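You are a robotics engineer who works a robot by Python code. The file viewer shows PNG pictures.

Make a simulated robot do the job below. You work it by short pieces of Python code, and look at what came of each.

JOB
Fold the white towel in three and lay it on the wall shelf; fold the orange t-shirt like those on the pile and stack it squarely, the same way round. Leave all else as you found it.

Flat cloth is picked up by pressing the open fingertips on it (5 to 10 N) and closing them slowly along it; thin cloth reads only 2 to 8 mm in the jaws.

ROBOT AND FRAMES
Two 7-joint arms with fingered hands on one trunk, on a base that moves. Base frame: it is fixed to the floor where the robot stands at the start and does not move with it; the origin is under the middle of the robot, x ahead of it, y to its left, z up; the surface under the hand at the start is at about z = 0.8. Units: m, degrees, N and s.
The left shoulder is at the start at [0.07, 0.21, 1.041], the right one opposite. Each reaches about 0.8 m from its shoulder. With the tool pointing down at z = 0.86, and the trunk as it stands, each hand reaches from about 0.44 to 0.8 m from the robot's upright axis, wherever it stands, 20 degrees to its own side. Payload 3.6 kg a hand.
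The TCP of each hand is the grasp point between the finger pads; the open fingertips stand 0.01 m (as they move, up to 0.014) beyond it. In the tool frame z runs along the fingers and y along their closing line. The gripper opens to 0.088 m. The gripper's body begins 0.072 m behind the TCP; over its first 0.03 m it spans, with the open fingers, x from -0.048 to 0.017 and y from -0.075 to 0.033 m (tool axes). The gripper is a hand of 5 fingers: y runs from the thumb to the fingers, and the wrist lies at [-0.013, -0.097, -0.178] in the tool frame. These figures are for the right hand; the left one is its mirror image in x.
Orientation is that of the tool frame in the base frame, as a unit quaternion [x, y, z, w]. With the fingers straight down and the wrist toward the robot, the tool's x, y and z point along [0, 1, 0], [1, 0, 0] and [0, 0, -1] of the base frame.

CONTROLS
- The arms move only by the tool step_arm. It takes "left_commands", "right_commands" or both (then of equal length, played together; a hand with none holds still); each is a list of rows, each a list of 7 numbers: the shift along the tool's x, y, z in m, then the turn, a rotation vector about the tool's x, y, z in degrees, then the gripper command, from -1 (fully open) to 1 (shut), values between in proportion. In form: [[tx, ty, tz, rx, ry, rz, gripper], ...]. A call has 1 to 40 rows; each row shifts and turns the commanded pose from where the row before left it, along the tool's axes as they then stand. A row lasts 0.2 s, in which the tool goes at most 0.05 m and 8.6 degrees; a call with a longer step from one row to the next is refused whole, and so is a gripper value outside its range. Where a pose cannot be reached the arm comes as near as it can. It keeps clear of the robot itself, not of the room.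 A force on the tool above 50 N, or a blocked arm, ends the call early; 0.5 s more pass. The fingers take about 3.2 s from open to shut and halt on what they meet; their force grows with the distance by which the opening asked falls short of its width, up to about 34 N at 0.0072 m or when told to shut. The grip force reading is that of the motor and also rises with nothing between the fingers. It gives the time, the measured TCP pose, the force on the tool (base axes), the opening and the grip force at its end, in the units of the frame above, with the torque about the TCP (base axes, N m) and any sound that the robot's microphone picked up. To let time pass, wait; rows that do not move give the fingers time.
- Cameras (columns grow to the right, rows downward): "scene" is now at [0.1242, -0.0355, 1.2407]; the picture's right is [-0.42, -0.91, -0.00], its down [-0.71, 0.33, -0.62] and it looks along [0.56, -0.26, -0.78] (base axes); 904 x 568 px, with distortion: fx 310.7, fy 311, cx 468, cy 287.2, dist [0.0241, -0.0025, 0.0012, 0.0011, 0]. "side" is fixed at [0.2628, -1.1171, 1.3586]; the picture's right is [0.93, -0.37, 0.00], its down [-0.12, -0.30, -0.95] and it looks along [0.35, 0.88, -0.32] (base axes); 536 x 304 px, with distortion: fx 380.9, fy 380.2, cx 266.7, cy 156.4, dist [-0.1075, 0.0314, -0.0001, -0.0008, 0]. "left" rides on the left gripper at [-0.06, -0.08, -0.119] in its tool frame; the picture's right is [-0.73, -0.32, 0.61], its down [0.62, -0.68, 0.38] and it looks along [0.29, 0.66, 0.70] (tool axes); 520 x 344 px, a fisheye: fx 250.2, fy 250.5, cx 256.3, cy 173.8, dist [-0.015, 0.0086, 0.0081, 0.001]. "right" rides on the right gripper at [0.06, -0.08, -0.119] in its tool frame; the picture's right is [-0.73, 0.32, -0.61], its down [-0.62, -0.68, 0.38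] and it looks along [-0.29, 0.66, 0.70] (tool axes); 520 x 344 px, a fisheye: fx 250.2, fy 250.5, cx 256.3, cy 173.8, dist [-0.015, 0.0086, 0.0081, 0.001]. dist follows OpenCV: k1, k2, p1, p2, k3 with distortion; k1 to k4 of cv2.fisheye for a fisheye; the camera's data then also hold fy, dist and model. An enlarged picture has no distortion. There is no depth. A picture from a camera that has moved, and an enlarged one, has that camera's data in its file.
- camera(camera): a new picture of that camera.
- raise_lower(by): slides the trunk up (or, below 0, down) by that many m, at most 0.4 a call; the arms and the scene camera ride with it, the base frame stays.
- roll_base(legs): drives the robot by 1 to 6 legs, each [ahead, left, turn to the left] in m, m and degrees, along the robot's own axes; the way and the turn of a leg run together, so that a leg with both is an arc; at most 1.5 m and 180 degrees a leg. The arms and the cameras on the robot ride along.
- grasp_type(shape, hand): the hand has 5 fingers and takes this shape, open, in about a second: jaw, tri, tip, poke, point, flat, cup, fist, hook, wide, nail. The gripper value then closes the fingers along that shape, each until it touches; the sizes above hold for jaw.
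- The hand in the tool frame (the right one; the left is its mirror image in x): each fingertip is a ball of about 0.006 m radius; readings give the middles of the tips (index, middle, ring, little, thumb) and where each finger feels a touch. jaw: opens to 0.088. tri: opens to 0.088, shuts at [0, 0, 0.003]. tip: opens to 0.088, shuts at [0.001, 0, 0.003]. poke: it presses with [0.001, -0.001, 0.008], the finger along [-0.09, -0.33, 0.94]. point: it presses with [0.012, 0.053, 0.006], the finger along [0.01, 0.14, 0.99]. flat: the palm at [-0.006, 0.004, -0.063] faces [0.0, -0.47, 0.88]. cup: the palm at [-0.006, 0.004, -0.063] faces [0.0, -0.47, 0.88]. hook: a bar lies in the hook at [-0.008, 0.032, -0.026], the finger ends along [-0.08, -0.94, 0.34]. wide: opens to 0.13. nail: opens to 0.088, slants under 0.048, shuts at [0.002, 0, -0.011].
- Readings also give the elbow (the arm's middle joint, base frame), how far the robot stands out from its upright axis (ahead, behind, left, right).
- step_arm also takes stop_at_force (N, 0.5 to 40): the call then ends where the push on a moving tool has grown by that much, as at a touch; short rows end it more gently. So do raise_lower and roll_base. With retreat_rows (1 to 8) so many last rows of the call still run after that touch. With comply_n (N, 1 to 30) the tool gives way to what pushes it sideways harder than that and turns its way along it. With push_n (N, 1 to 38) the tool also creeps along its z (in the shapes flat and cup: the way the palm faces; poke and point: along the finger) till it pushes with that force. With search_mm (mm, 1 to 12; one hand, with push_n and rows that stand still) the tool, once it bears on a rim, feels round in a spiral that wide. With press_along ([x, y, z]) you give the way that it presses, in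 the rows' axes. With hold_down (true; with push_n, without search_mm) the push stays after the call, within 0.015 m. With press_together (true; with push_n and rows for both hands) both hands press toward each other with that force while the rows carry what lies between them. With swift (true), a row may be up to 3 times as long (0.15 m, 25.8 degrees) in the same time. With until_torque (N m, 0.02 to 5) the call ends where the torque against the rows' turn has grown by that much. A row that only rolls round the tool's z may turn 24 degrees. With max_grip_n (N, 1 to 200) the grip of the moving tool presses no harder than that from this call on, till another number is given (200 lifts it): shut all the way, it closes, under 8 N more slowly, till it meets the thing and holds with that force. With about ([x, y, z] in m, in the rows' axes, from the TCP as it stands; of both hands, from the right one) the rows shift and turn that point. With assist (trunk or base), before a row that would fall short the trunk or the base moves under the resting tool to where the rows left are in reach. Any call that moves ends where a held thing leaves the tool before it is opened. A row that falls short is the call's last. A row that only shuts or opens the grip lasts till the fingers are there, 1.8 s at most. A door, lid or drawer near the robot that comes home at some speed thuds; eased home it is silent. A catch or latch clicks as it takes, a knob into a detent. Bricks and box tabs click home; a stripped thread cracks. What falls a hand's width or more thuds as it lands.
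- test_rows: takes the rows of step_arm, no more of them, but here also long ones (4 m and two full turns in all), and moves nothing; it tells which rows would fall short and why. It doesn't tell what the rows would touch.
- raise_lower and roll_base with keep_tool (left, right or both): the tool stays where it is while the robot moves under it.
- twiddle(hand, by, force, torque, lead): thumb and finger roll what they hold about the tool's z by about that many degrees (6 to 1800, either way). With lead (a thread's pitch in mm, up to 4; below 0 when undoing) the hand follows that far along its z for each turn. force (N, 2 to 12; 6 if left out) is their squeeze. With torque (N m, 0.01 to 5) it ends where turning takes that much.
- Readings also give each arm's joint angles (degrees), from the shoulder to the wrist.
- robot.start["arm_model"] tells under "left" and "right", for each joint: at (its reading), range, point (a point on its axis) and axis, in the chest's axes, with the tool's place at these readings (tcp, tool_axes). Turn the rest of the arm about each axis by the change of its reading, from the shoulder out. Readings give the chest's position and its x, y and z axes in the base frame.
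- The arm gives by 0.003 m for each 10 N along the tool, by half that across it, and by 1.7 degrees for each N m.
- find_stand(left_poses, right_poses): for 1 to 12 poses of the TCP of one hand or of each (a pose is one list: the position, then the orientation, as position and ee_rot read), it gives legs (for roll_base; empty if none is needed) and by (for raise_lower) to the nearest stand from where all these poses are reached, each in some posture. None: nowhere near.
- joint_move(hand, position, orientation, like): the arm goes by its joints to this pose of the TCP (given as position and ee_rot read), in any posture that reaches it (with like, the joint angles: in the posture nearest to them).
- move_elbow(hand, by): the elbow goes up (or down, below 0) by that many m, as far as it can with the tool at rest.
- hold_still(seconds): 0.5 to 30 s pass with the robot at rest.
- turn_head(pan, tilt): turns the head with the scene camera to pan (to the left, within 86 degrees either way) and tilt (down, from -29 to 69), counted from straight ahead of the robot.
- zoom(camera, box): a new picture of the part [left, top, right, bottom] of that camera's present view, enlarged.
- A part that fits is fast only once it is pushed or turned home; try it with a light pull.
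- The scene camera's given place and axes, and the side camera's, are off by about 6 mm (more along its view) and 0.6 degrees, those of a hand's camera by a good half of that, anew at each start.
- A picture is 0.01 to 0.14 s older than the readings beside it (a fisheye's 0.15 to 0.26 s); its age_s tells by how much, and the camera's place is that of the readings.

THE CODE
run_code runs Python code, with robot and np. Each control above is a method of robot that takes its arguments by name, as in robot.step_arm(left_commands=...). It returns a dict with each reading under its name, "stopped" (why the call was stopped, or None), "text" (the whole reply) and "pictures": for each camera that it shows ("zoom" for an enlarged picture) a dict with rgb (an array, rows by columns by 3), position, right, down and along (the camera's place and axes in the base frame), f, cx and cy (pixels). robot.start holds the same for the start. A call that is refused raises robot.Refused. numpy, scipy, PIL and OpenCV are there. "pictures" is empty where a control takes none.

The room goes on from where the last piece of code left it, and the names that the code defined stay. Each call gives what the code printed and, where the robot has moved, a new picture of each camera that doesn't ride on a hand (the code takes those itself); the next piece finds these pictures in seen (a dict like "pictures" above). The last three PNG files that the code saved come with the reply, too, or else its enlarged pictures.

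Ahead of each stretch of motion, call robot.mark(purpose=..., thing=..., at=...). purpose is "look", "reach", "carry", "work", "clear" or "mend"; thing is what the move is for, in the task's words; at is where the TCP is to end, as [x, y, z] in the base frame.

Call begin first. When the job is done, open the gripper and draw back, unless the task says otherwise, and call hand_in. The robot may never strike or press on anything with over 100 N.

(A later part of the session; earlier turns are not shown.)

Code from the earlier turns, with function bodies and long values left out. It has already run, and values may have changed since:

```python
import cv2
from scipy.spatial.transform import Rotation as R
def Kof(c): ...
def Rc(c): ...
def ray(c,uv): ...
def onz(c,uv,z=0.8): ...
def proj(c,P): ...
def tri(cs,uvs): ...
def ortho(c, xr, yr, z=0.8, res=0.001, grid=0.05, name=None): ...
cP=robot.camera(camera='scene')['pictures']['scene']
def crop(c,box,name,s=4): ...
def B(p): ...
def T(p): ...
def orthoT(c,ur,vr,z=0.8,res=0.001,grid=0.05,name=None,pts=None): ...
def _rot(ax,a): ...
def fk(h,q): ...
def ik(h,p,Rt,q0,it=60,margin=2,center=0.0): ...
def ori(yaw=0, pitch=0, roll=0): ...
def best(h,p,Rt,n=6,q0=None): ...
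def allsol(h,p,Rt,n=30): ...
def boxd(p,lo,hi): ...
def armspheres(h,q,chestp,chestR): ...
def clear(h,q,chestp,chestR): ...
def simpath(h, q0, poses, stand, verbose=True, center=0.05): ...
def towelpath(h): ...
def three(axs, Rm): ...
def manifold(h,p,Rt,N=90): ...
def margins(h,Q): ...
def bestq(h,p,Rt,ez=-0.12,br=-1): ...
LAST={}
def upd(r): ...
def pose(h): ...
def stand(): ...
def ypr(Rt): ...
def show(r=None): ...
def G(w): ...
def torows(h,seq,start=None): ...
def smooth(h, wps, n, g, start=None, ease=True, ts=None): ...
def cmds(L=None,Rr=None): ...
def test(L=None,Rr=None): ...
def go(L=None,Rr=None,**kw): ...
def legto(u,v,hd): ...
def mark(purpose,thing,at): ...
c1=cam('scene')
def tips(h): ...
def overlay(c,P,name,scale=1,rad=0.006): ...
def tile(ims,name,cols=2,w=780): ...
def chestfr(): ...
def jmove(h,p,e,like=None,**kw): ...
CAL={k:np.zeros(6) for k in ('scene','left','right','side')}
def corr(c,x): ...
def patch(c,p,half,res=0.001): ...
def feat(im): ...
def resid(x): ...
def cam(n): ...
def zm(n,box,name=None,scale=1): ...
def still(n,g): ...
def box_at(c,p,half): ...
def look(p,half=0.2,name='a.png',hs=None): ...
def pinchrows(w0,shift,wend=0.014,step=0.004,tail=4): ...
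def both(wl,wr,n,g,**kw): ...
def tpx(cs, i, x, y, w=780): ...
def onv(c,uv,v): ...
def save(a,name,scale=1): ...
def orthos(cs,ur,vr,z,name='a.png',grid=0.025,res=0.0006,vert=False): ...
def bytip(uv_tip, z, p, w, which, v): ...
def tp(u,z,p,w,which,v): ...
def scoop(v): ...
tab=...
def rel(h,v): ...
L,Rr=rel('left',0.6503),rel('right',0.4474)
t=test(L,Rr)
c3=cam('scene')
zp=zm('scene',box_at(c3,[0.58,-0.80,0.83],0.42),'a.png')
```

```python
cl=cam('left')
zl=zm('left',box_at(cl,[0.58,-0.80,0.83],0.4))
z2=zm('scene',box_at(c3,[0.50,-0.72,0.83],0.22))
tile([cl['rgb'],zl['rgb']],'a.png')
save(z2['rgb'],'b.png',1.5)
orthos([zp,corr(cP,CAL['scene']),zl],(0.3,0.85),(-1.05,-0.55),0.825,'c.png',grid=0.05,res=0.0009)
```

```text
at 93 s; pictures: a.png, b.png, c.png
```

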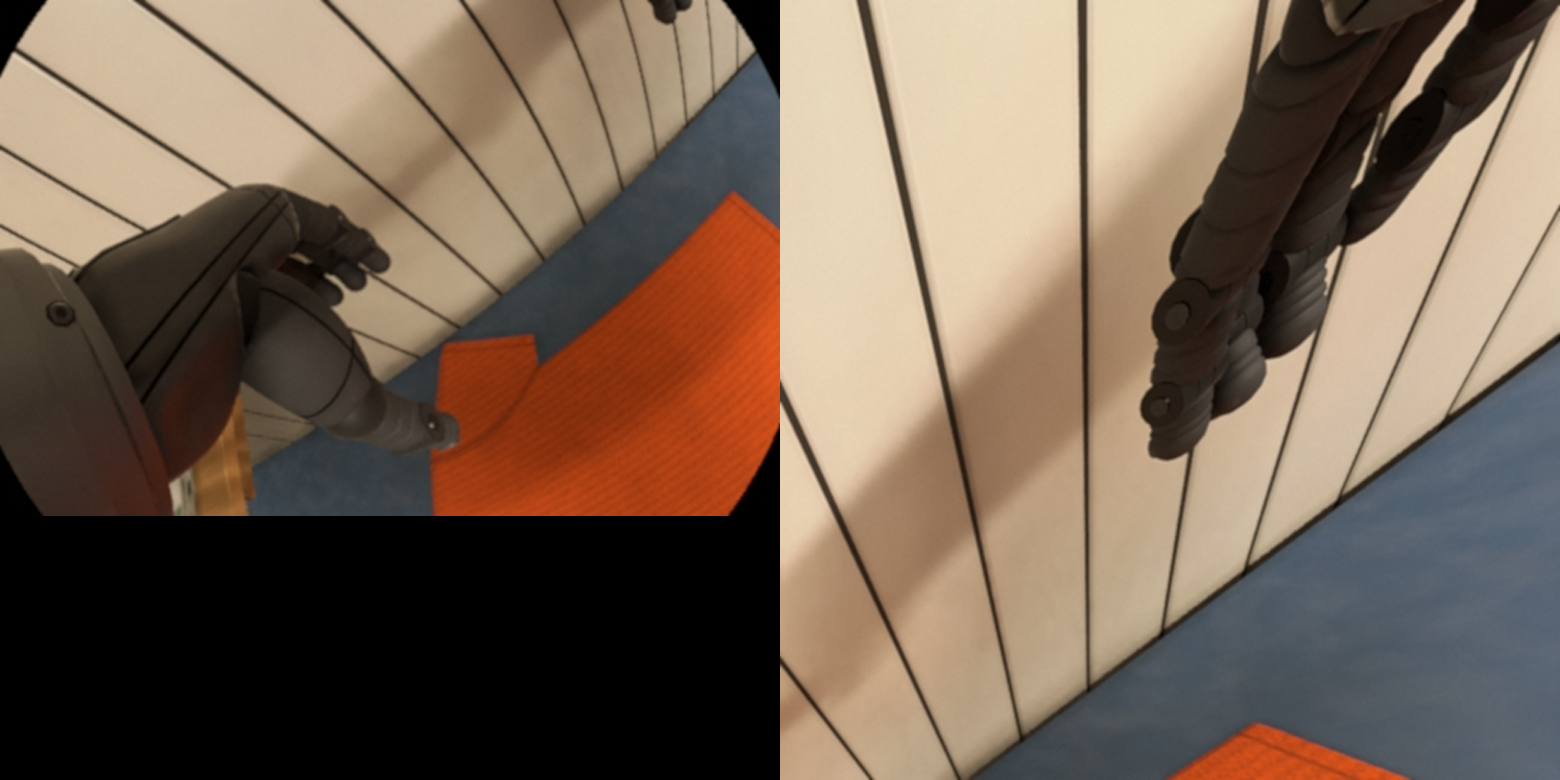

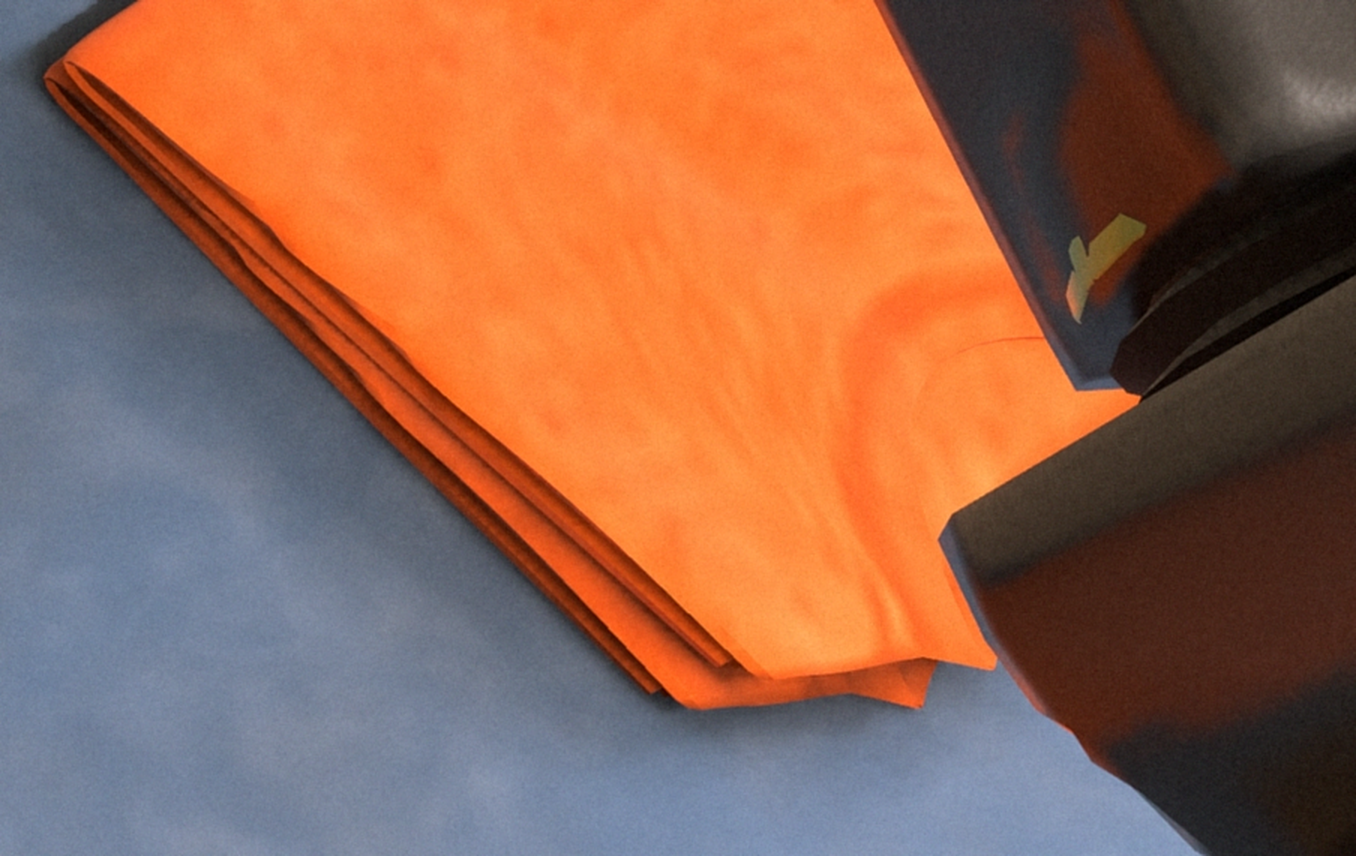

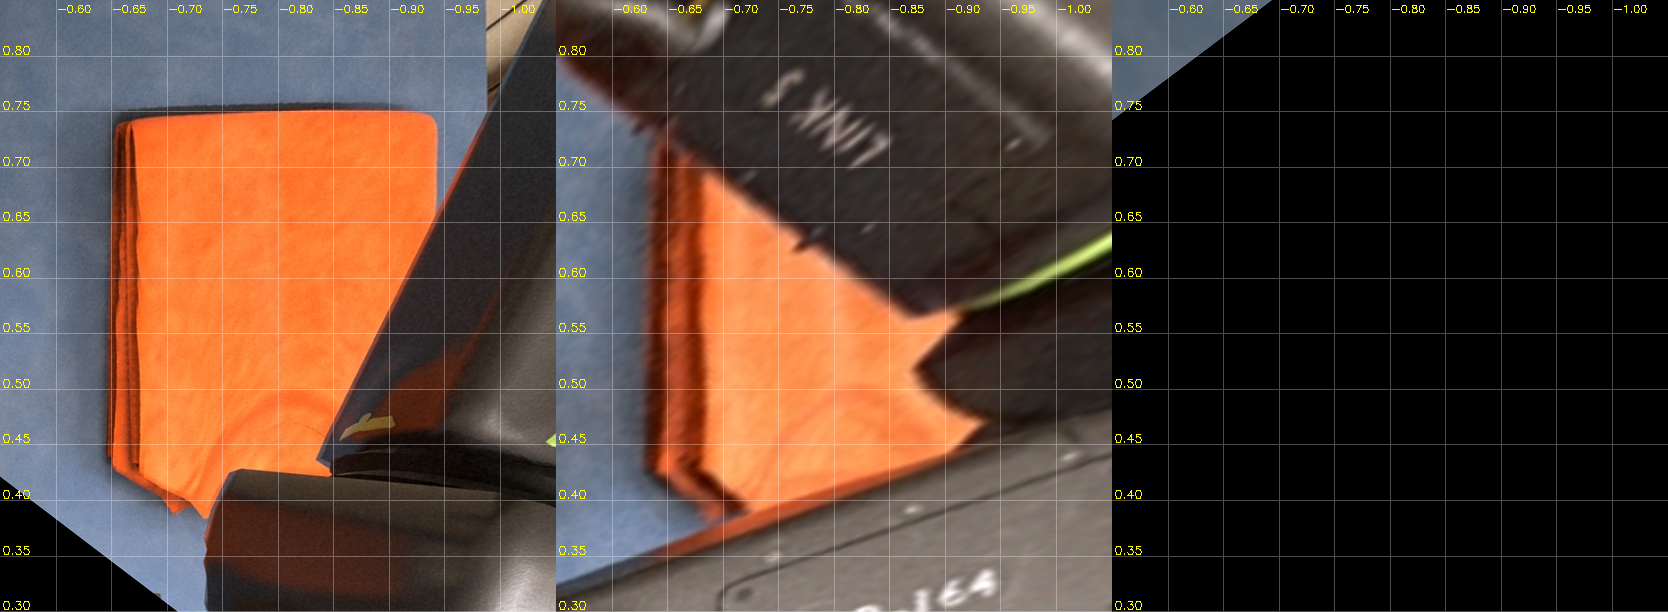

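```python
mark('look','the orange t-shirt',pose('right')[0])
show(robot.turn_head(pan=0,tilt=52))
c4=cam('scene')
orthos([c4],(0.1,0.95),(-0.45,0.40),0.802,'a.png',grid=0.05,res=0.0008)
sdn=cam('side')
print('chest bottom',onv(sdn,[(30,98),(88,87)],-0.145-0.10))
zz=zm('side',[0,0,160,110],'b.png',2)
def contour(c,ur,vr,z,res=0.001):
    im=orthoT(c,ur,vr,z=z,res=res,grid=0).astype(int)
    m=((im[...,0]-im[...,2]>70)&(im[...,0]>1.5*im[...,1])).astype(np.uint8)
    cs_,_=cv2.findContours(m,cv2.RETR_EXTERNAL,cv2.CHAIN_APPROX_NONE); k=max(cs_,key=cv2.contourArea)
    ap=cv2.approxPolyDP(k,2.5,True)[:,0]; return np.c_[ur[1]-ap[:,1]*res,vr[1]-ap[:,0]*res]
for c in (c4,corr(c1,CAL['scene']),sdn): print(contour(c,(0.1,0.95),(-0.45,0.40),0.802).round(3).tolist())
```

```text
l [0.6707 0.0235 1.2331] ypr [-0.2  2.8 -0.2] F [ 0.1  0.3 -0.5] w 0.0696 gf 0.1 q [ 118   42 -124  109   64  -54   77] elb [0.39 0.26 1.5 ]
r [ 0.6691 -0.1793  1.2336] ypr [-0.7  2.8 -0.1] F [ 0.3 -0.5 -0.3] w 0.0716 gf 0.1 q [ 110   24 -112  102   63  -67   88] elb [ 0.45 -0.45  1.48]
stand [ 0.103 -0.145  0.4    1.396] t 94.4
chest bottom [[ 0.1877 -0.245   1.2358]
 [ 0.3073 -0.245   1.2542]]
[[0.895, 0.164], [0.873, 0.183], [0.736, 0.267], [0.611, 0.314], [0.594, 0.329], [0.558, 0.313], [0.53, 0.308], [0.475, 0.312], [0.439, 0.329], [0.418, 0.311], [0.304, 0.268], [0.241, 0.229], [0.237, 0.221], [0.239, 0.03], [0.243, 0.028], [0.267, 0.038], [0.27, 0.029], [0.274, -0.373], [0.372, -0.376], [0.767, -0.371], [0.771, -0.365], [0.766, 0.036], [0.77, 0.042], [0.776, 0.042], [0.808, 0.028], [0.818, 0.029], [0.896, 0.152]]
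[[0.77, -0.37], [0.766, -0.205], [0.769, -0.187], [0.767, 0.036], [0.769, 0.041], [0.776, 0.042], [0.819, 0.025], [0.83, 0.031], [0.879, 0.116], [0.903, 0.146], [0.895, 0.168], [0.873, 0.185], [0.735, 0.268], [0.727, 0.268], [0.725, 0.263], [0.726, 0.224], [0.722, 0.211], [0.711, 0.209], [0.651, 0.224], [0.643, 0.234], [0.63, 0.267], [0.629, 0.293], [0.641, 0.302], [0.612, 0.315], [0.597, 0.327], [0.592, 0.328], [0.581, 0.32], [0.55, 0.311], [0.502, 0.308], [0.47, 0.313], [0.438, 0.328], [0.426, 0.315], [0.302, 0.267], [0.159, 0.176], [0.14, 0.158], [0.141, 0.147], [0.223, 0.02], [0.228, 0.019], [0.261, 0.037], [0.27, 0.036], [0.274, -0.158], [0.28, -0.164], [0.28, -0.156], [0.286, -0.159], [0.284, -0.168], [0.321, -0.204], [0.317, -0.2], [0.322, -0.201], [0.421, -0.301], [0.427, -0.304], [0.423, -0.25], [0.437, -0.215], [0.439, -0.15], [0.444, -0.143], [0.46, -0.153], [0.46, -0.15], [0.464, -0.152], [0.395, -0.075], [0.354, -0.036], [0.35, -0.027], [0.323, 0.0], [0.322, 0.008], [0.328, 0.014], [0.334, 0.014], [0.351, -0.001], [0.363, -0.006], [0.402, -0.047], [0.461, -0.084], [0.504, -0.125], [0.506, -0.115], [0.5, -0.104], [0.495, -0.078], [0.497, -0.066], [0.473, -0.03], [0.472, -0.022], [0.477, -0.018], [0.466, -0.001], [0.471, 0.006], [0.467, 0.017], [0.471, 0.024], [0.484, 0.016], [0.515, -0.027], [0.554, -0.067], [0.561, -0.098], [0.582, -0.143], [0.584, -0.218], [0.578, -0.285], [0.629, -0.368], [0.639, -0.375], [0.75, -0.376]]
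[[0.892, 0.165], [0.879, 0.177], [0.743, 0.26], [0.612, 0.313], [0.593, 0.329], [0.561, 0.313], [0.538, 0.308], [0.483, 0.31], [0.44, 0.329], [0.413, 0.308], [0.355, 0.289], [0.295, 0.263], [0.17, 0.182], [0.155, 0.177], [0.152, 0.171], [0.145, 0.176], [0.14, 0.155], [0.143, 0.146], [0.219, 0.027], [0.229, 0.024], [0.264, 0.037], [0.271, 0.029], [0.274, -0.309], [0.519, -0.308], [0.768, -0.314], [0.767, 0.039], [0.775, 0.045], [0.812, 0.03], [0.82, 0.034], [0.888, 0.143], [0.894, 0.159]]
at 94 s; pictures: scene, side, a.png, b.png
```

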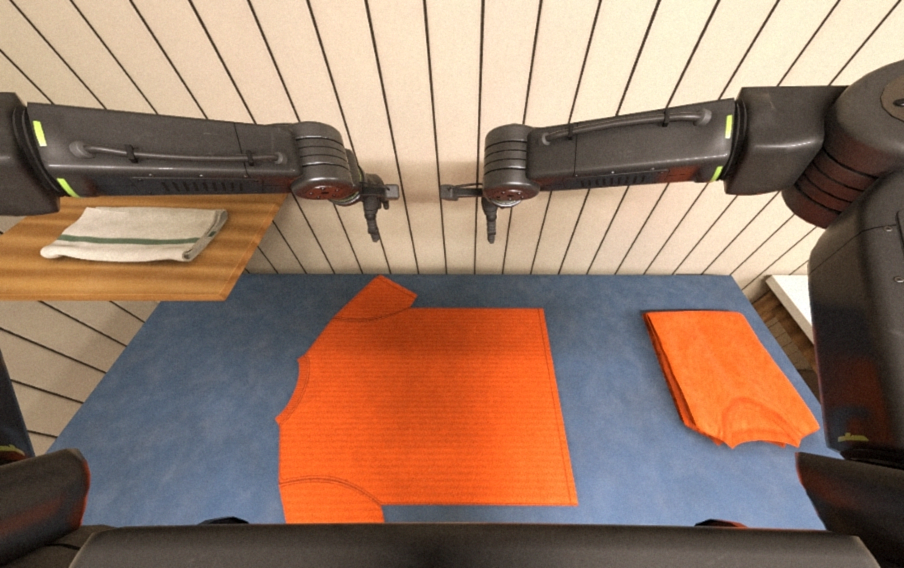

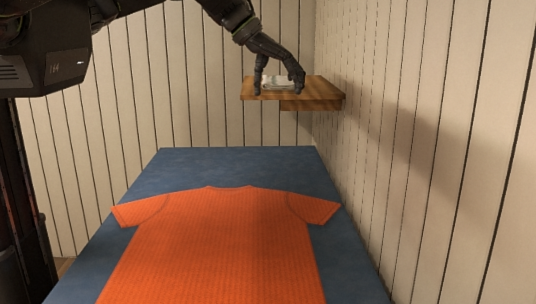

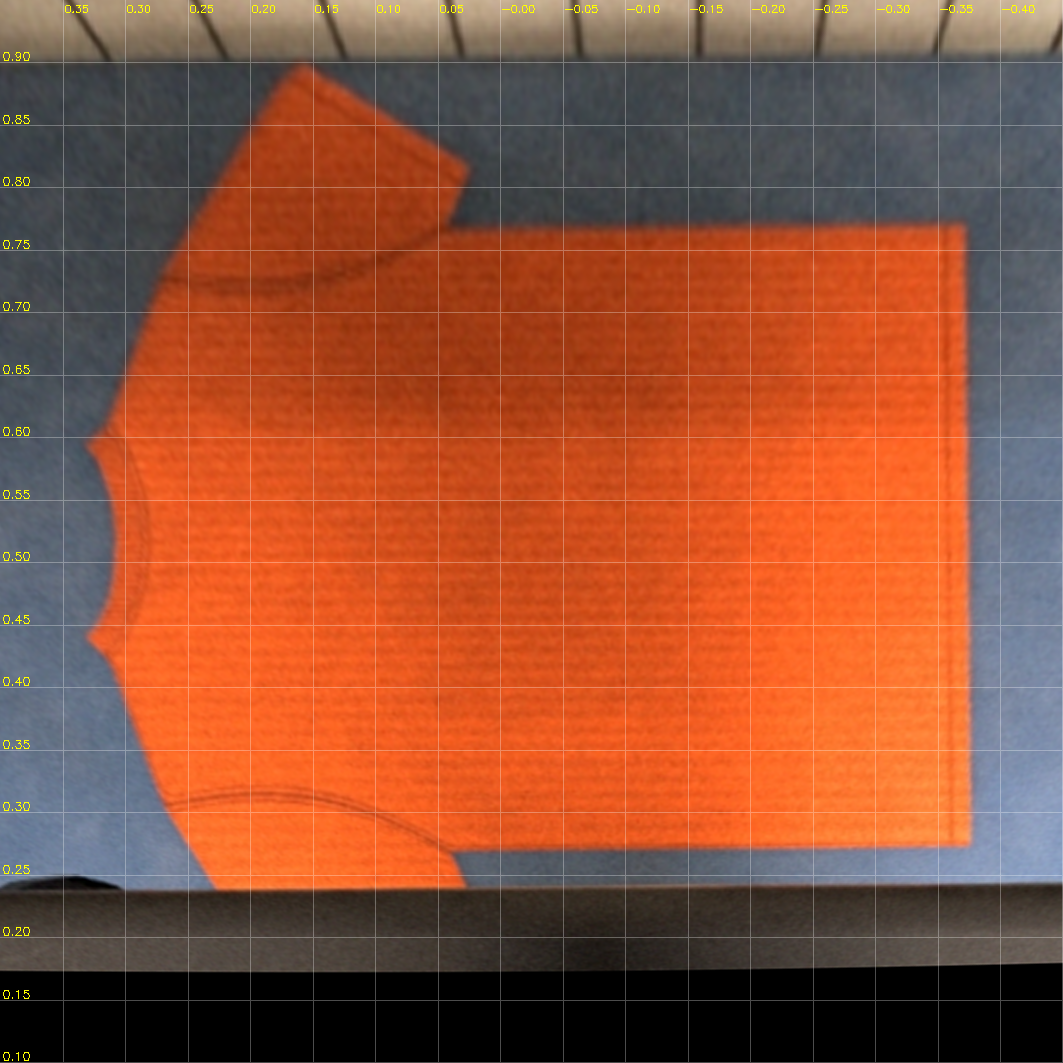

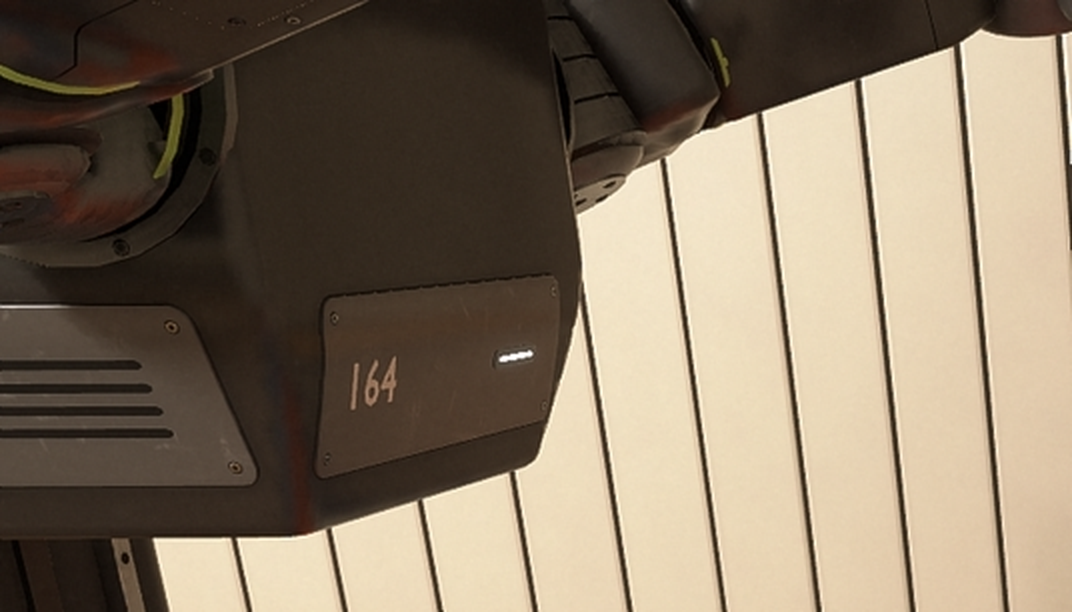

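```python
zp2=zm('scene',[620,290,850,460],'b.png',1.4)
orthos([zp2,zp],(0.33,0.80),(-1.0,-0.6),0.832,'a.png',grid=0.025,res=0.0006)
print(contour(zp2,(0.33,0.8),(-1.0,-0.6),0.832).round(3).tolist())
def farpath(h):
    if h=='left': return [([0.80,0.11,0.88],ori(-10)),([0.852,0.138,0.812],ori(-10)),([0.78,0.138,0.90],ori(-5,8)),([0.68,0.138,0.97],ori(0,15))]
    return [([0.72,-0.30,0.88],ori(0)),([0.745,-0.345,0.812],ori(0)),([0.72,-0.345,0.85],ori(0,8)),([0.67,-0.345,0.875],ori(0,15))]
for zc in (1.05,1.10):
    s_=(0.103,-0.145,0.4,zc); print(zc)
    for h in ('left','right'): simpath(h,LAST[h+'_joint angles'],farpath(h),s_)
```

```text
[[0.743, -0.931], [0.748, -0.856], [0.741, -0.679], [0.733, -0.651], [0.638, -0.645], [0.44, -0.642], [0.437, -0.647], [0.426, -0.65], [0.405, -0.688], [0.388, -0.701], [0.396, -0.718], [0.383, -0.73], [0.393, -0.748], [0.401, -0.784], [0.398, -0.817], [0.388, -0.84], [0.397, -0.852], [0.39, -0.874], [0.408, -0.892], [0.431, -0.946], [0.465, -0.95], [0.508, -0.949], [0.643, -0.936], [0.729, -0.938]]
1.05
l [0.8  0.11 0.88] err 0.000 mg 26 [ 91.  37. -90.  62.  80. -55.  18.] elb [0.43 0.23 1.05] {'shelf': 0.064}
l [0.852 0.138 0.812] err 0.005 mg 2 [ 81.  22. -79.  26.  84. -50.  -8.] elb [0.46 0.16 1.01] {'table': 0.052, 'shelf': 0.075, 'wallF': 0.04}
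l [0.78  0.138 0.9  ] err 0.000 mg 26 [ 86.  48. -81.  78.  65. -55.  30.] elb [0.39 0.28 1.04] {'table': 0.07, 'shelf': 0.057, 'wallF': 0.053}
l [0.68  0.138 0.97 ] err 0.000 mg 17 [ 95.  66. -84. 111.  57. -64.  52.] elb [0.32 0.34 1.07] {'shelf': 0.055}
r [ 0.72 -0.3   0.88] err 0.000 mg 19 [ 101.   40. -104.   93.   65.  -62.   63.] elb [ 0.42 -0.53  1.09] {}
r [ 0.745 -0.345  0.812] err 0.000 mg 25 [ 87.  42. -97.  85.  59. -56.  55.] elb [ 0.42 -0.54  1.04] {'table': 0.052}
r [ 0.72  -0.345  0.85 ] err 0.000 mg 21 [ 88.  49. -94. 100.  48. -60.  64.] elb [ 0.4  -0.57  1.04] {'table': 0.071}
r [ 0.67  -0.345  0.875] err 0.000 mg 16 [ 87.  58. -92. 118.  37. -65.  74.] elb [ 0.36 -0.6   1.04] {}
1.1
l [0.8  0.11 0.88] err 0.000 mg 30 [ 84.  37. -88.  61.  76. -51.  18.] elb [0.43 0.23 1.08] {'shelf': 0.057}
l [0.852 0.138 0.812] err 0.012 mg 2 [ 76.  21. -77.  26.  82. -44.  -9.] elb [0.46 0.15 1.04] {'table': 0.054, 'shelf': 0.07, 'wallF': 0.046}
l [0.78  0.138 0.9  ] err 0.000 mg 30 [ 78.  48. -78.  78.  60. -51.  31.] elb [0.39 0.28 1.06] {'table': 0.07, 'shelf': 0.052, 'wallF': 0.053}
l [0.68  0.138 0.97 ] err 0.000 mg 20 [ 83.  66. -79. 113.  49. -61.  54.] elb [0.32 0.34 1.09] {'shelf': 0.051}
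r [ 0.72 -0.3   0.88] err 0.000 mg 21 [  93.   40. -102.   93.   58.  -60.   65.] elb [ 0.43 -0.52  1.11] {}
r [ 0.745 -0.345  0.812] err 0.000 mg 28 [ 80.  41. -94.  82.  53. -53.  56.] elb [ 0.42 -0.53  1.05] {'table': 0.052}
r [ 0.72  -0.345  0.85 ] err 0.000 mg 24 [ 79.  49. -91.  98.  41. -57.  66.] elb [ 0.39 -0.56  1.06] {'table': 0.071}
r [ 0.67  -0.345  0.875] err 0.000 mg 18 [ 76.  57. -88. 116.  29. -63.  75.] elb [ 0.36 -0.59  1.06] {}
at 94 s; pictures: b.png, a.png
```

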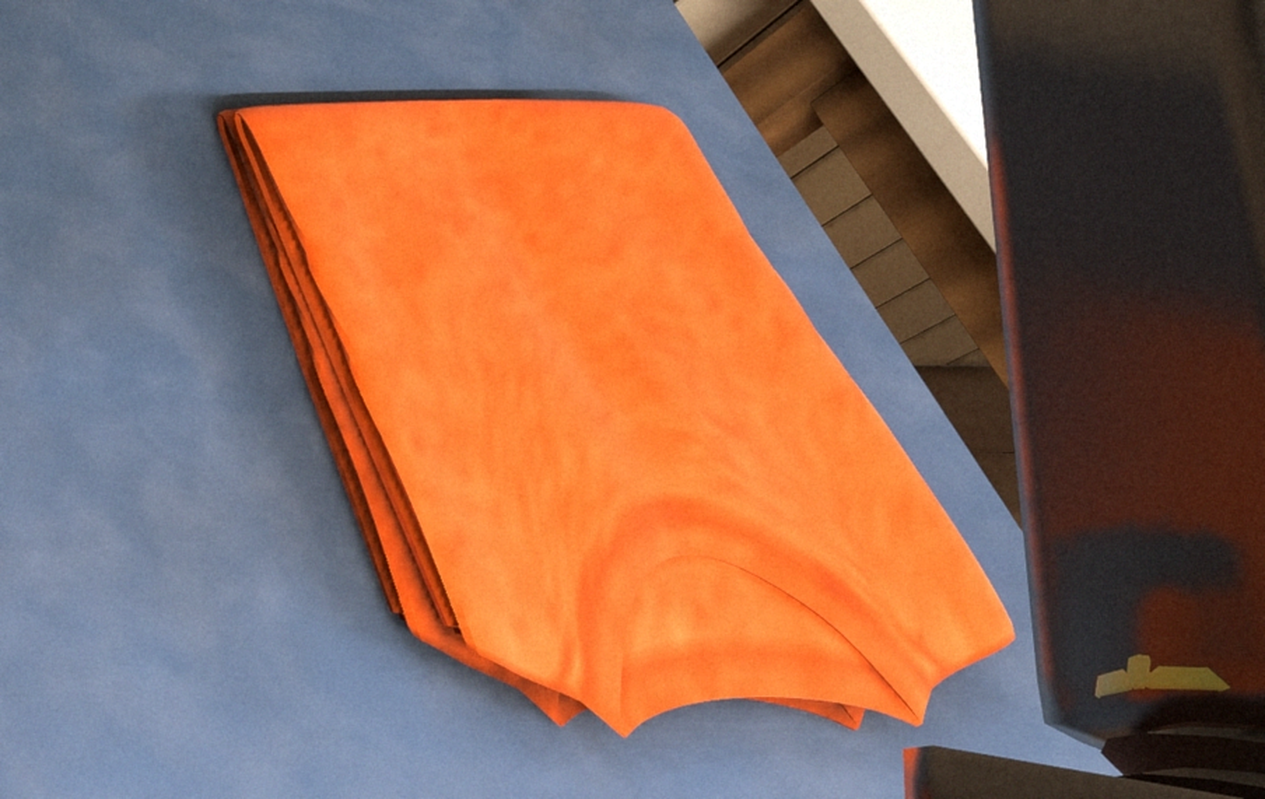

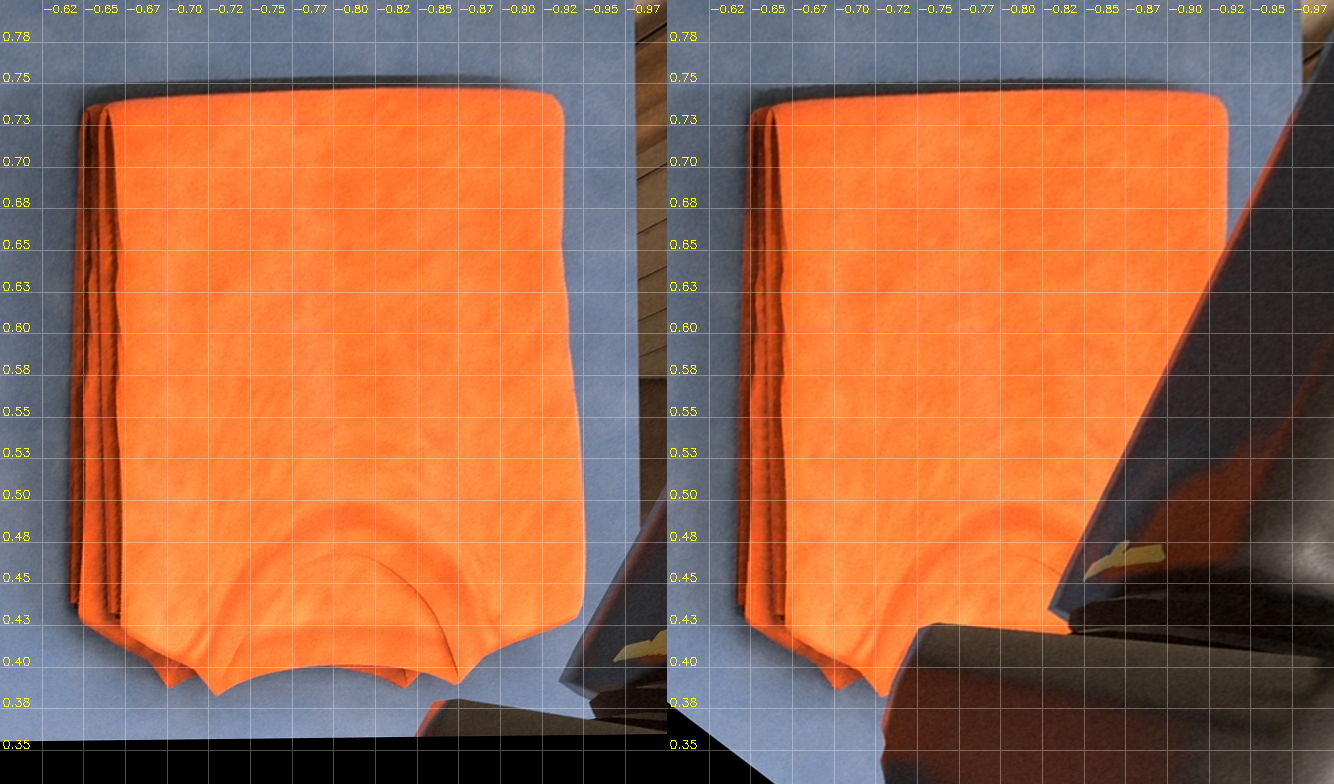

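```python
def farpath(h):
    if h=='left': return [([0.82,0.125,0.86],ori(0)),([0.86,0.142,0.812],ori(0)),([0.76,0.142,0.90],ori(0,5)),([0.665,0.142,0.965],ori(0,12))]
    return [([0.73,-0.32,0.86],ori(0)),([0.745,-0.35,0.812],ori(0)),([0.71,-0.35,0.835],ori(0,5)),([0.667,-0.35,0.862],ori(0,12))]
s_=(0.128,-0.10,0.4,1.04)
for h in ('left','right'):
    res=simpath(h,LAST[h+'_joint angles'],farpath(h),s_)
# worst shelf clearance over all elbow-up postures
cp=np.array([s_[0],s_[1],s_[3]])
for p,Rt in farpath('left'):
    Q,E=manifold('left',np.array(p)-cp,Rt); ok=(margins('left',Q)>8)&(Q[:,5]<0)&(E[:,2]>-0.08)
    print(p,ok.sum(),min(clear('left',q,cp,np.eye(3))['shelf'] for q in Q[ok]) if ok.any() else None)
mark('reach','the orange t-shirt',[0.86,0.142,0.81])
show(robot.roll_base(legs=[legto(0.128,-0.10,0)]))
show(robot.raise_lower(by=-0.35))
```

```text
l [0.82  0.125 0.86 ] err 0.000 mg 24 [ 92.  35. -95.  68.  71. -57.  39.] elb [0.46 0.27 1.05] {'shelf': 0.036, 'wallF': 0.07}
l [0.86  0.142 0.812] err 0.000 mg 23 [ 84.  26. -88.  47.  71. -52.  25.] elb [0.48 0.22 1.01] {'table': 0.052, 'shelf': 0.06, 'wallF': 0.03}
l [0.76  0.142 0.9  ] err 0.000 mg 18 [ 93.  50. -90.  92.  62. -63.  49.] elb [0.41 0.33 1.05] {'table': 0.067, 'shelf': 0.03, 'wallF': 0.048}
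l [0.665 0.142 0.965] err 0.000 mg 12 [106.  64. -94. 120.  60. -69.  61.] elb [0.35 0.38 1.08] {'shelf': 0.029}
r [ 0.73 -0.32  0.86] err 0.000 mg 20 [  97.   51. -100.   98.   64.  -61.   56.] elb [ 0.41 -0.53  1.06] {}
r [ 0.745 -0.35   0.812] err 0.000 mg 25 [ 88.  52. -97.  92.  60. -56.  52.] elb [ 0.41 -0.53  1.03] {'table': 0.052}
r [ 0.71  -0.35   0.835] err 0.000 mg 22 [ 87.  59. -93. 106.  52. -59.  59.] elb [ 0.38 -0.56  1.03] {'table': 0.063}
r [ 0.667 -0.35   0.862] err 0.000 mg 19 [ 85.  68. -90. 122.  43. -62.  66.] elb [ 0.34 -0.58  1.03] {}
[0.82, 0.125, 0.86] 18 0.03443897218094585
[0.86, 0.142, 0.812] 25 0.07071638106419181
[0.76, 0.142, 0.9] 14 0.01839192689635647
[0.665, 0.142, 0.965] 16 0.06254324425204408
l [0.7008 0.0681 1.234 ] ypr [-0.6  2.8 -0.1] F [-0.1 -0.1 -0.6] w 0.0696 gf 0.0 q [ 118   42 -124  109   64  -54   77] elb [0.42 0.3  1.5 ]
r [ 0.6978 -0.1349  1.2341] ypr [-1.1  2.9 -0. ] F [ 1.  -0.9 -0.5] w 0.0716 gf 0.0 q [ 110   24 -112  102   63  -67   88] elb [ 0.48 -0.4   1.48]
stand [ 0.131 -0.097  0.     1.396] t 96.4
l [0.7018 0.0693 0.8845] ypr [-0.6  2.8 -0.2] F [0.1 0.5 0.2] w 0.0696 gf 0.0 q [ 118   42 -124  109   64  -54   77] elb [0.42 0.3  1.15]
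r [ 0.6989 -0.1336  0.8851] ypr [-1.1  2.8 -0.1] F [ 0.  -0.3  0.2] w 0.0716 gf 0.1 q [ 110   24 -112  102   63  -67   88] elb [ 0.48 -0.4   1.14]
stand [ 0.132 -0.095  0.1    1.047] t 101.2
at 101 s; pictures: scene, side
```

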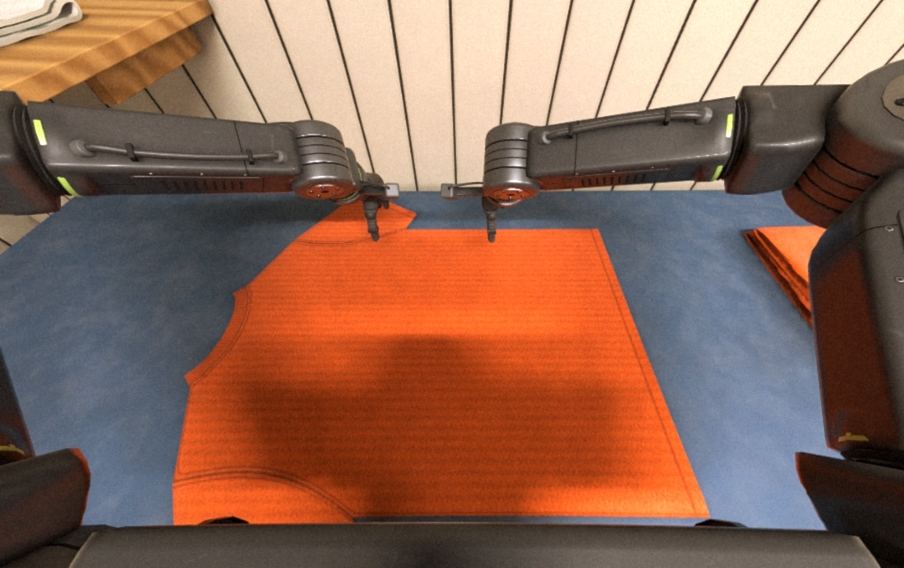

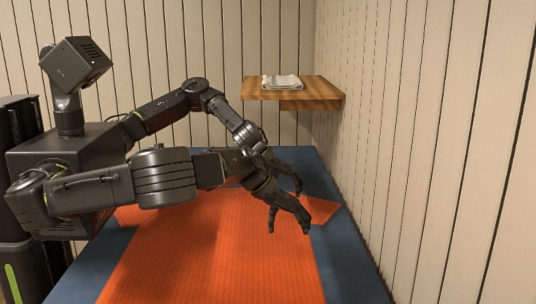

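```python
def worst(h,p,Rt,s_=None,key='shelf'):
    s_=s_ or stand(); cp=np.array([s_[0],s_[1],s_[3]]); cR=R.from_euler('z',s_[2],degrees=True).as_matrix()
    Q,E=manifold(h,cR.T@(np.array(p)-cp),cR.T@Rt)
    if not len(Q): return None
    ok=(margins(h,Q)>3)&(Q[:,5]<0)&(E[:,2]>-0.08)&(Q[:,1]<88)
    if not ok.any(): return None
    return round(min(clear(h,q,cp,cR)[key] for q in Q[ok]),3), round(margins(h,Q[ok]).max())
print('now',clear('left',LAST['left_joint angles'],*chestfr()))
for p,e in (([0.75,0.075,0.875],(0,0)),([0.80,0.095,0.86],(0,0)),([0.84,0.125,0.845],(0,0)),([0.858,0.142,0.83],(0,0)),([0.845,0.142,0.812],(0,0)),([0.81,0.14,0.85],(0,3)),([0.76,0.135,0.89],(0,6)),([0.76,0.135,0.89],(0,15)),([0.71,0.135,0.93],(0,10)),([0.665,0.14,0.96],(0,12))):
    print(p,e,worst('left',p,ori(*e)),worst('left',p,ori(*e),(0.04,-0.095,0,1.047)))
```

```text
now {'table': 0.1249325634409281, 'shelf': 0.04676039672802198, 'bracket': 0.18971590716079154, 'wallL': 0.6797979277489634, 'wallF': 0.1936850036376138}
[0.75, 0.075, 0.875] (0, 0) (0.037, 27) (0.094, 31)
[0.8, 0.095, 0.86] (0, 0) (0.039, 30) None
[0.84, 0.125, 0.845] (0, 0) (0.046, 33) None
[0.858, 0.142, 0.83] (0, 0) (0.056, 27) None
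[0.845, 0.142, 0.812] (0, 0) (0.053, 33) None
[0.81, 0.14, 0.85] (0, 3) (0.018, 33) None
[0.76, 0.135, 0.89] (0, 6) (0.017, 30) (0.062, 35)
[0.76, 0.135, 0.89] (0, 15) (0.027, 31) (0.066, 39)
[0.71, 0.135, 0.93] (0, 10) (0.037, 26) (0.065, 32)
[0.665, 0.14, 0.96] (0, 12) (0.06, 21) (0.083, 28)
at 101 s; pictures: none, as the robot has not moved
```

```python
mark('reach','the orange t-shirt',[0.86,0.142,0.81])
L=smooth('left',[([0.80,0.092,0.862],(0,0,0)),([0.84,0.122,0.846],(0,0,0)),([0.857,0.141,0.832],(0,0,0))],14,G(0.026))
Rr=smooth('right',[([0.73,-0.27,0.862],(0,0,0)),([0.743,-0.347,0.832],(0,0,0))],14,G(0.026))
t=test(L,Rr)
if 'every row is in reach' in t['text']:
    go(L,Rr); print(clear('left',LAST['left_joint angles'],*chestfr()))
    cl,cr=cam('left'),cam('right')
    orthoT(cl,(0.76,0.92),(0.02,0.22),z=0.802,res=0.0003,grid=0.02,name='/tmp/t.png'); a=LAST['_im']
    orthoT(cr,(0.66,0.82),(-0.42,-0.22),z=0.802,res=0.0003,grid=0.02,name='/tmp/t.png'); b=LAST['_im']
    tile([cl['rgb'],cr['rgb'],a,b],'a.png')
```

```text
TEST: every row is in reach
left fingertips at the last pose, as now bent (base frame): [[0.889, -0.184, 0.828], [0.895, -0.171, 0.828], [0.9, -0.158, 0.831], [0.905, -0.146, 0.844], [0.814, -0.151, 0.828]]
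right fingertips at the last pose, as now bent (base frame): [[0.618, -0.593, 0.826], [0.613, -0.606, 0.827], [0.608, -0.619, 0.83], [0.603, -0.631, 0.843], [0.539, -0.569, 0.827]]
  | left joints allow a turn about the tool's z of: [40.0, -50.0]
  | right joints allow a turn about the tool's z of: [90.0, -90.0]
l [0.8571 0.1405 0.8306] ypr [-0.3  0.1  0.1] F [-0.   0.1  0.1] w 0.0256 gf 0.1 q [  97   28 -115   53   90  -43   32] elb [0.48 0.23 1.07]
r [ 0.7435 -0.3469  0.8298] ypr [0.1 0.1 0.1] F [ 0.   0.4 -0.9] w 0.0272 gf 0.1 q [ 105   50 -118   94   67  -48   58] elb [ 0.41 -0.52  1.09]
stand [ 0.132 -0.096  0.1    1.046] t 105.3
{'table': 0.07134362692694732, 'shelf': 0.053362380041023234, 'bracket': 0.11233442834442414, 'wallL': 0.74949275449873, 'wallF': 0.03473590801071427}
at 105 s; pictures: scene, side, a.png
```

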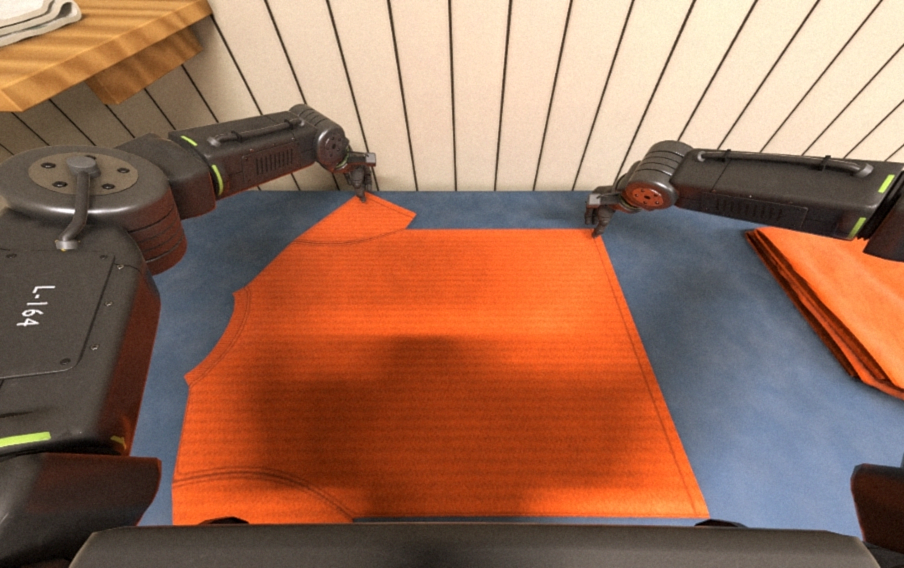

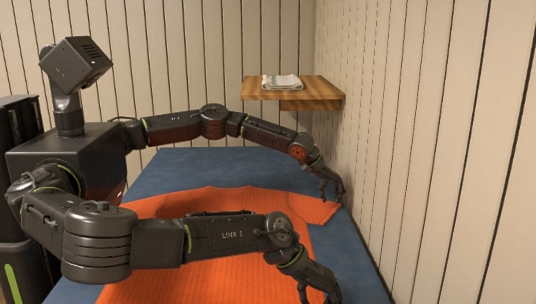

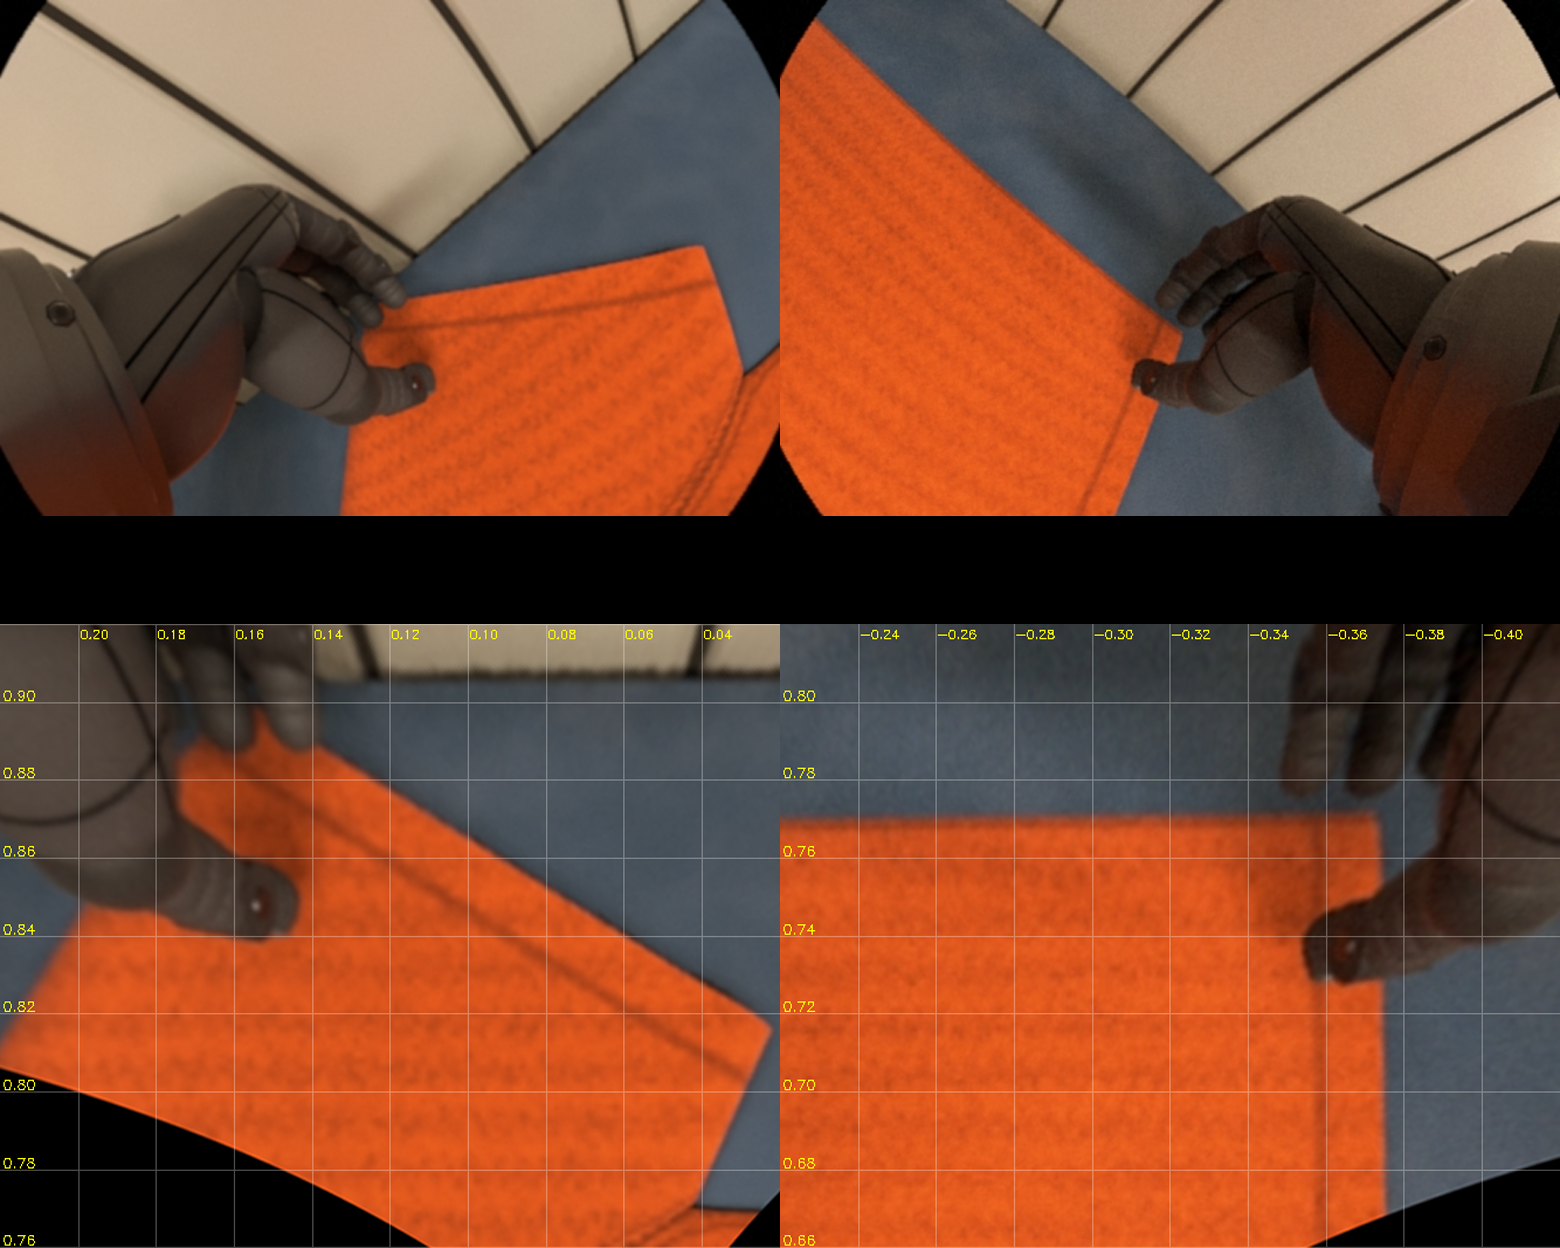

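```python
L=smooth('left',[([0.859,0.142,0.816],(0,0,0))],4,G(0.026)); Rr=smooth('right',[([0.7445,-0.349,0.816],(0,0,0))],4,G(0.026))
go(L,Rr)
mark('work','the orange t-shirt',[0.852,0.142,0.81])
rows=still(4,G(0.026))+pinchrows(0.026,-0.008)
r=robot.step_arm(left_commands=rows,right_commands=rows,push_n=6,max_grip_n=22); show(r)
print(LAST['left_fingertips'],LAST['right_fingertips'])
def look2(half=0.1,name='a.png'):
    sd_=cam('side'); sc_=cam('scene'); pl=pose('left')[0]; pr=pose('right')[0]
    cs=[cam('left'),cam('right'),zm('scene',box_at(sc_,pl,half*1.5)),zm('scene',box_at(sc_,pr,half*1.5))]
    tile([c['rgb'] for c in cs],name); return cs
cs=look2()
```

```text
| left joints allow a turn about the tool's z of: [30.0, -50.0]
  | right joints allow a turn about the tool's z of: [90.0, -90.0]
l [0.859  0.1423 0.8161] ypr [ 0.2 -0.   0.2] F [ 0.1 -0.1  0.4] w 0.0256 gf 0.1 q [  95   27 -115   51   89  -42   32] elb [0.48 0.23 1.06]
r [ 0.7447 -0.3486  0.8166] ypr [0.2 0.1 0.1] F [ 0.1 -0.5  0.2] w 0.0272 gf 0.0 q [ 103   49 -118   94   65  -47   58] elb [ 0.42 -0.52  1.08]
stand [ 0.132 -0.096  0.1    1.046] t 106.5
STOPPED: stopped in row 9 (left hand): the held thing left the tool; the commanded pose is now the measured one
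  | left joints allow a turn about the tool's z of: [40.0, -60.0]
  | right joints allow a turn about the tool's z of: [90.0, -90.0]
  | stopped in row 9 (left hand): the held thing left the tool; the commanded pose is now the measured one
l [0.8551 0.1416 0.8118] ypr [0.2 0.2 0. ] F [-0.2  0.3  4.5] w 0.0004 gf 0.0 q [  95   28 -115   53   88  -41   33] elb [0.48 0.23 1.06]
r [ 0.7402 -0.3489  0.8104] ypr [0.1 0.1 0.2] F [-0.7  0.6  3.1] w 0.011 gf 21.7 q [ 102   50 -118   94   64  -46   59] elb [ 0.41 -0.52  1.08]
stand [ 0.131 -0.096  0.1    1.046] t 108.7
[[-0.005, 0.0073, 0.0035], [0.0088, 0.005, 0.0024], [0.0229, 0.0039, 0.0018], [0.0363, 0.005, -0.0103], [-0.0002, -0.004, 0.002]] [[0.0052, 0.01, 0.0019], [-0.0092, 0.0092, 0.0017], [-0.0227, 0.0072, 0.0003], [-0.0361, 0.0084, -0.0097], [0.0027, -0.0021, -0.0016]]
at 109 s; pictures: scene, side, a.png
```

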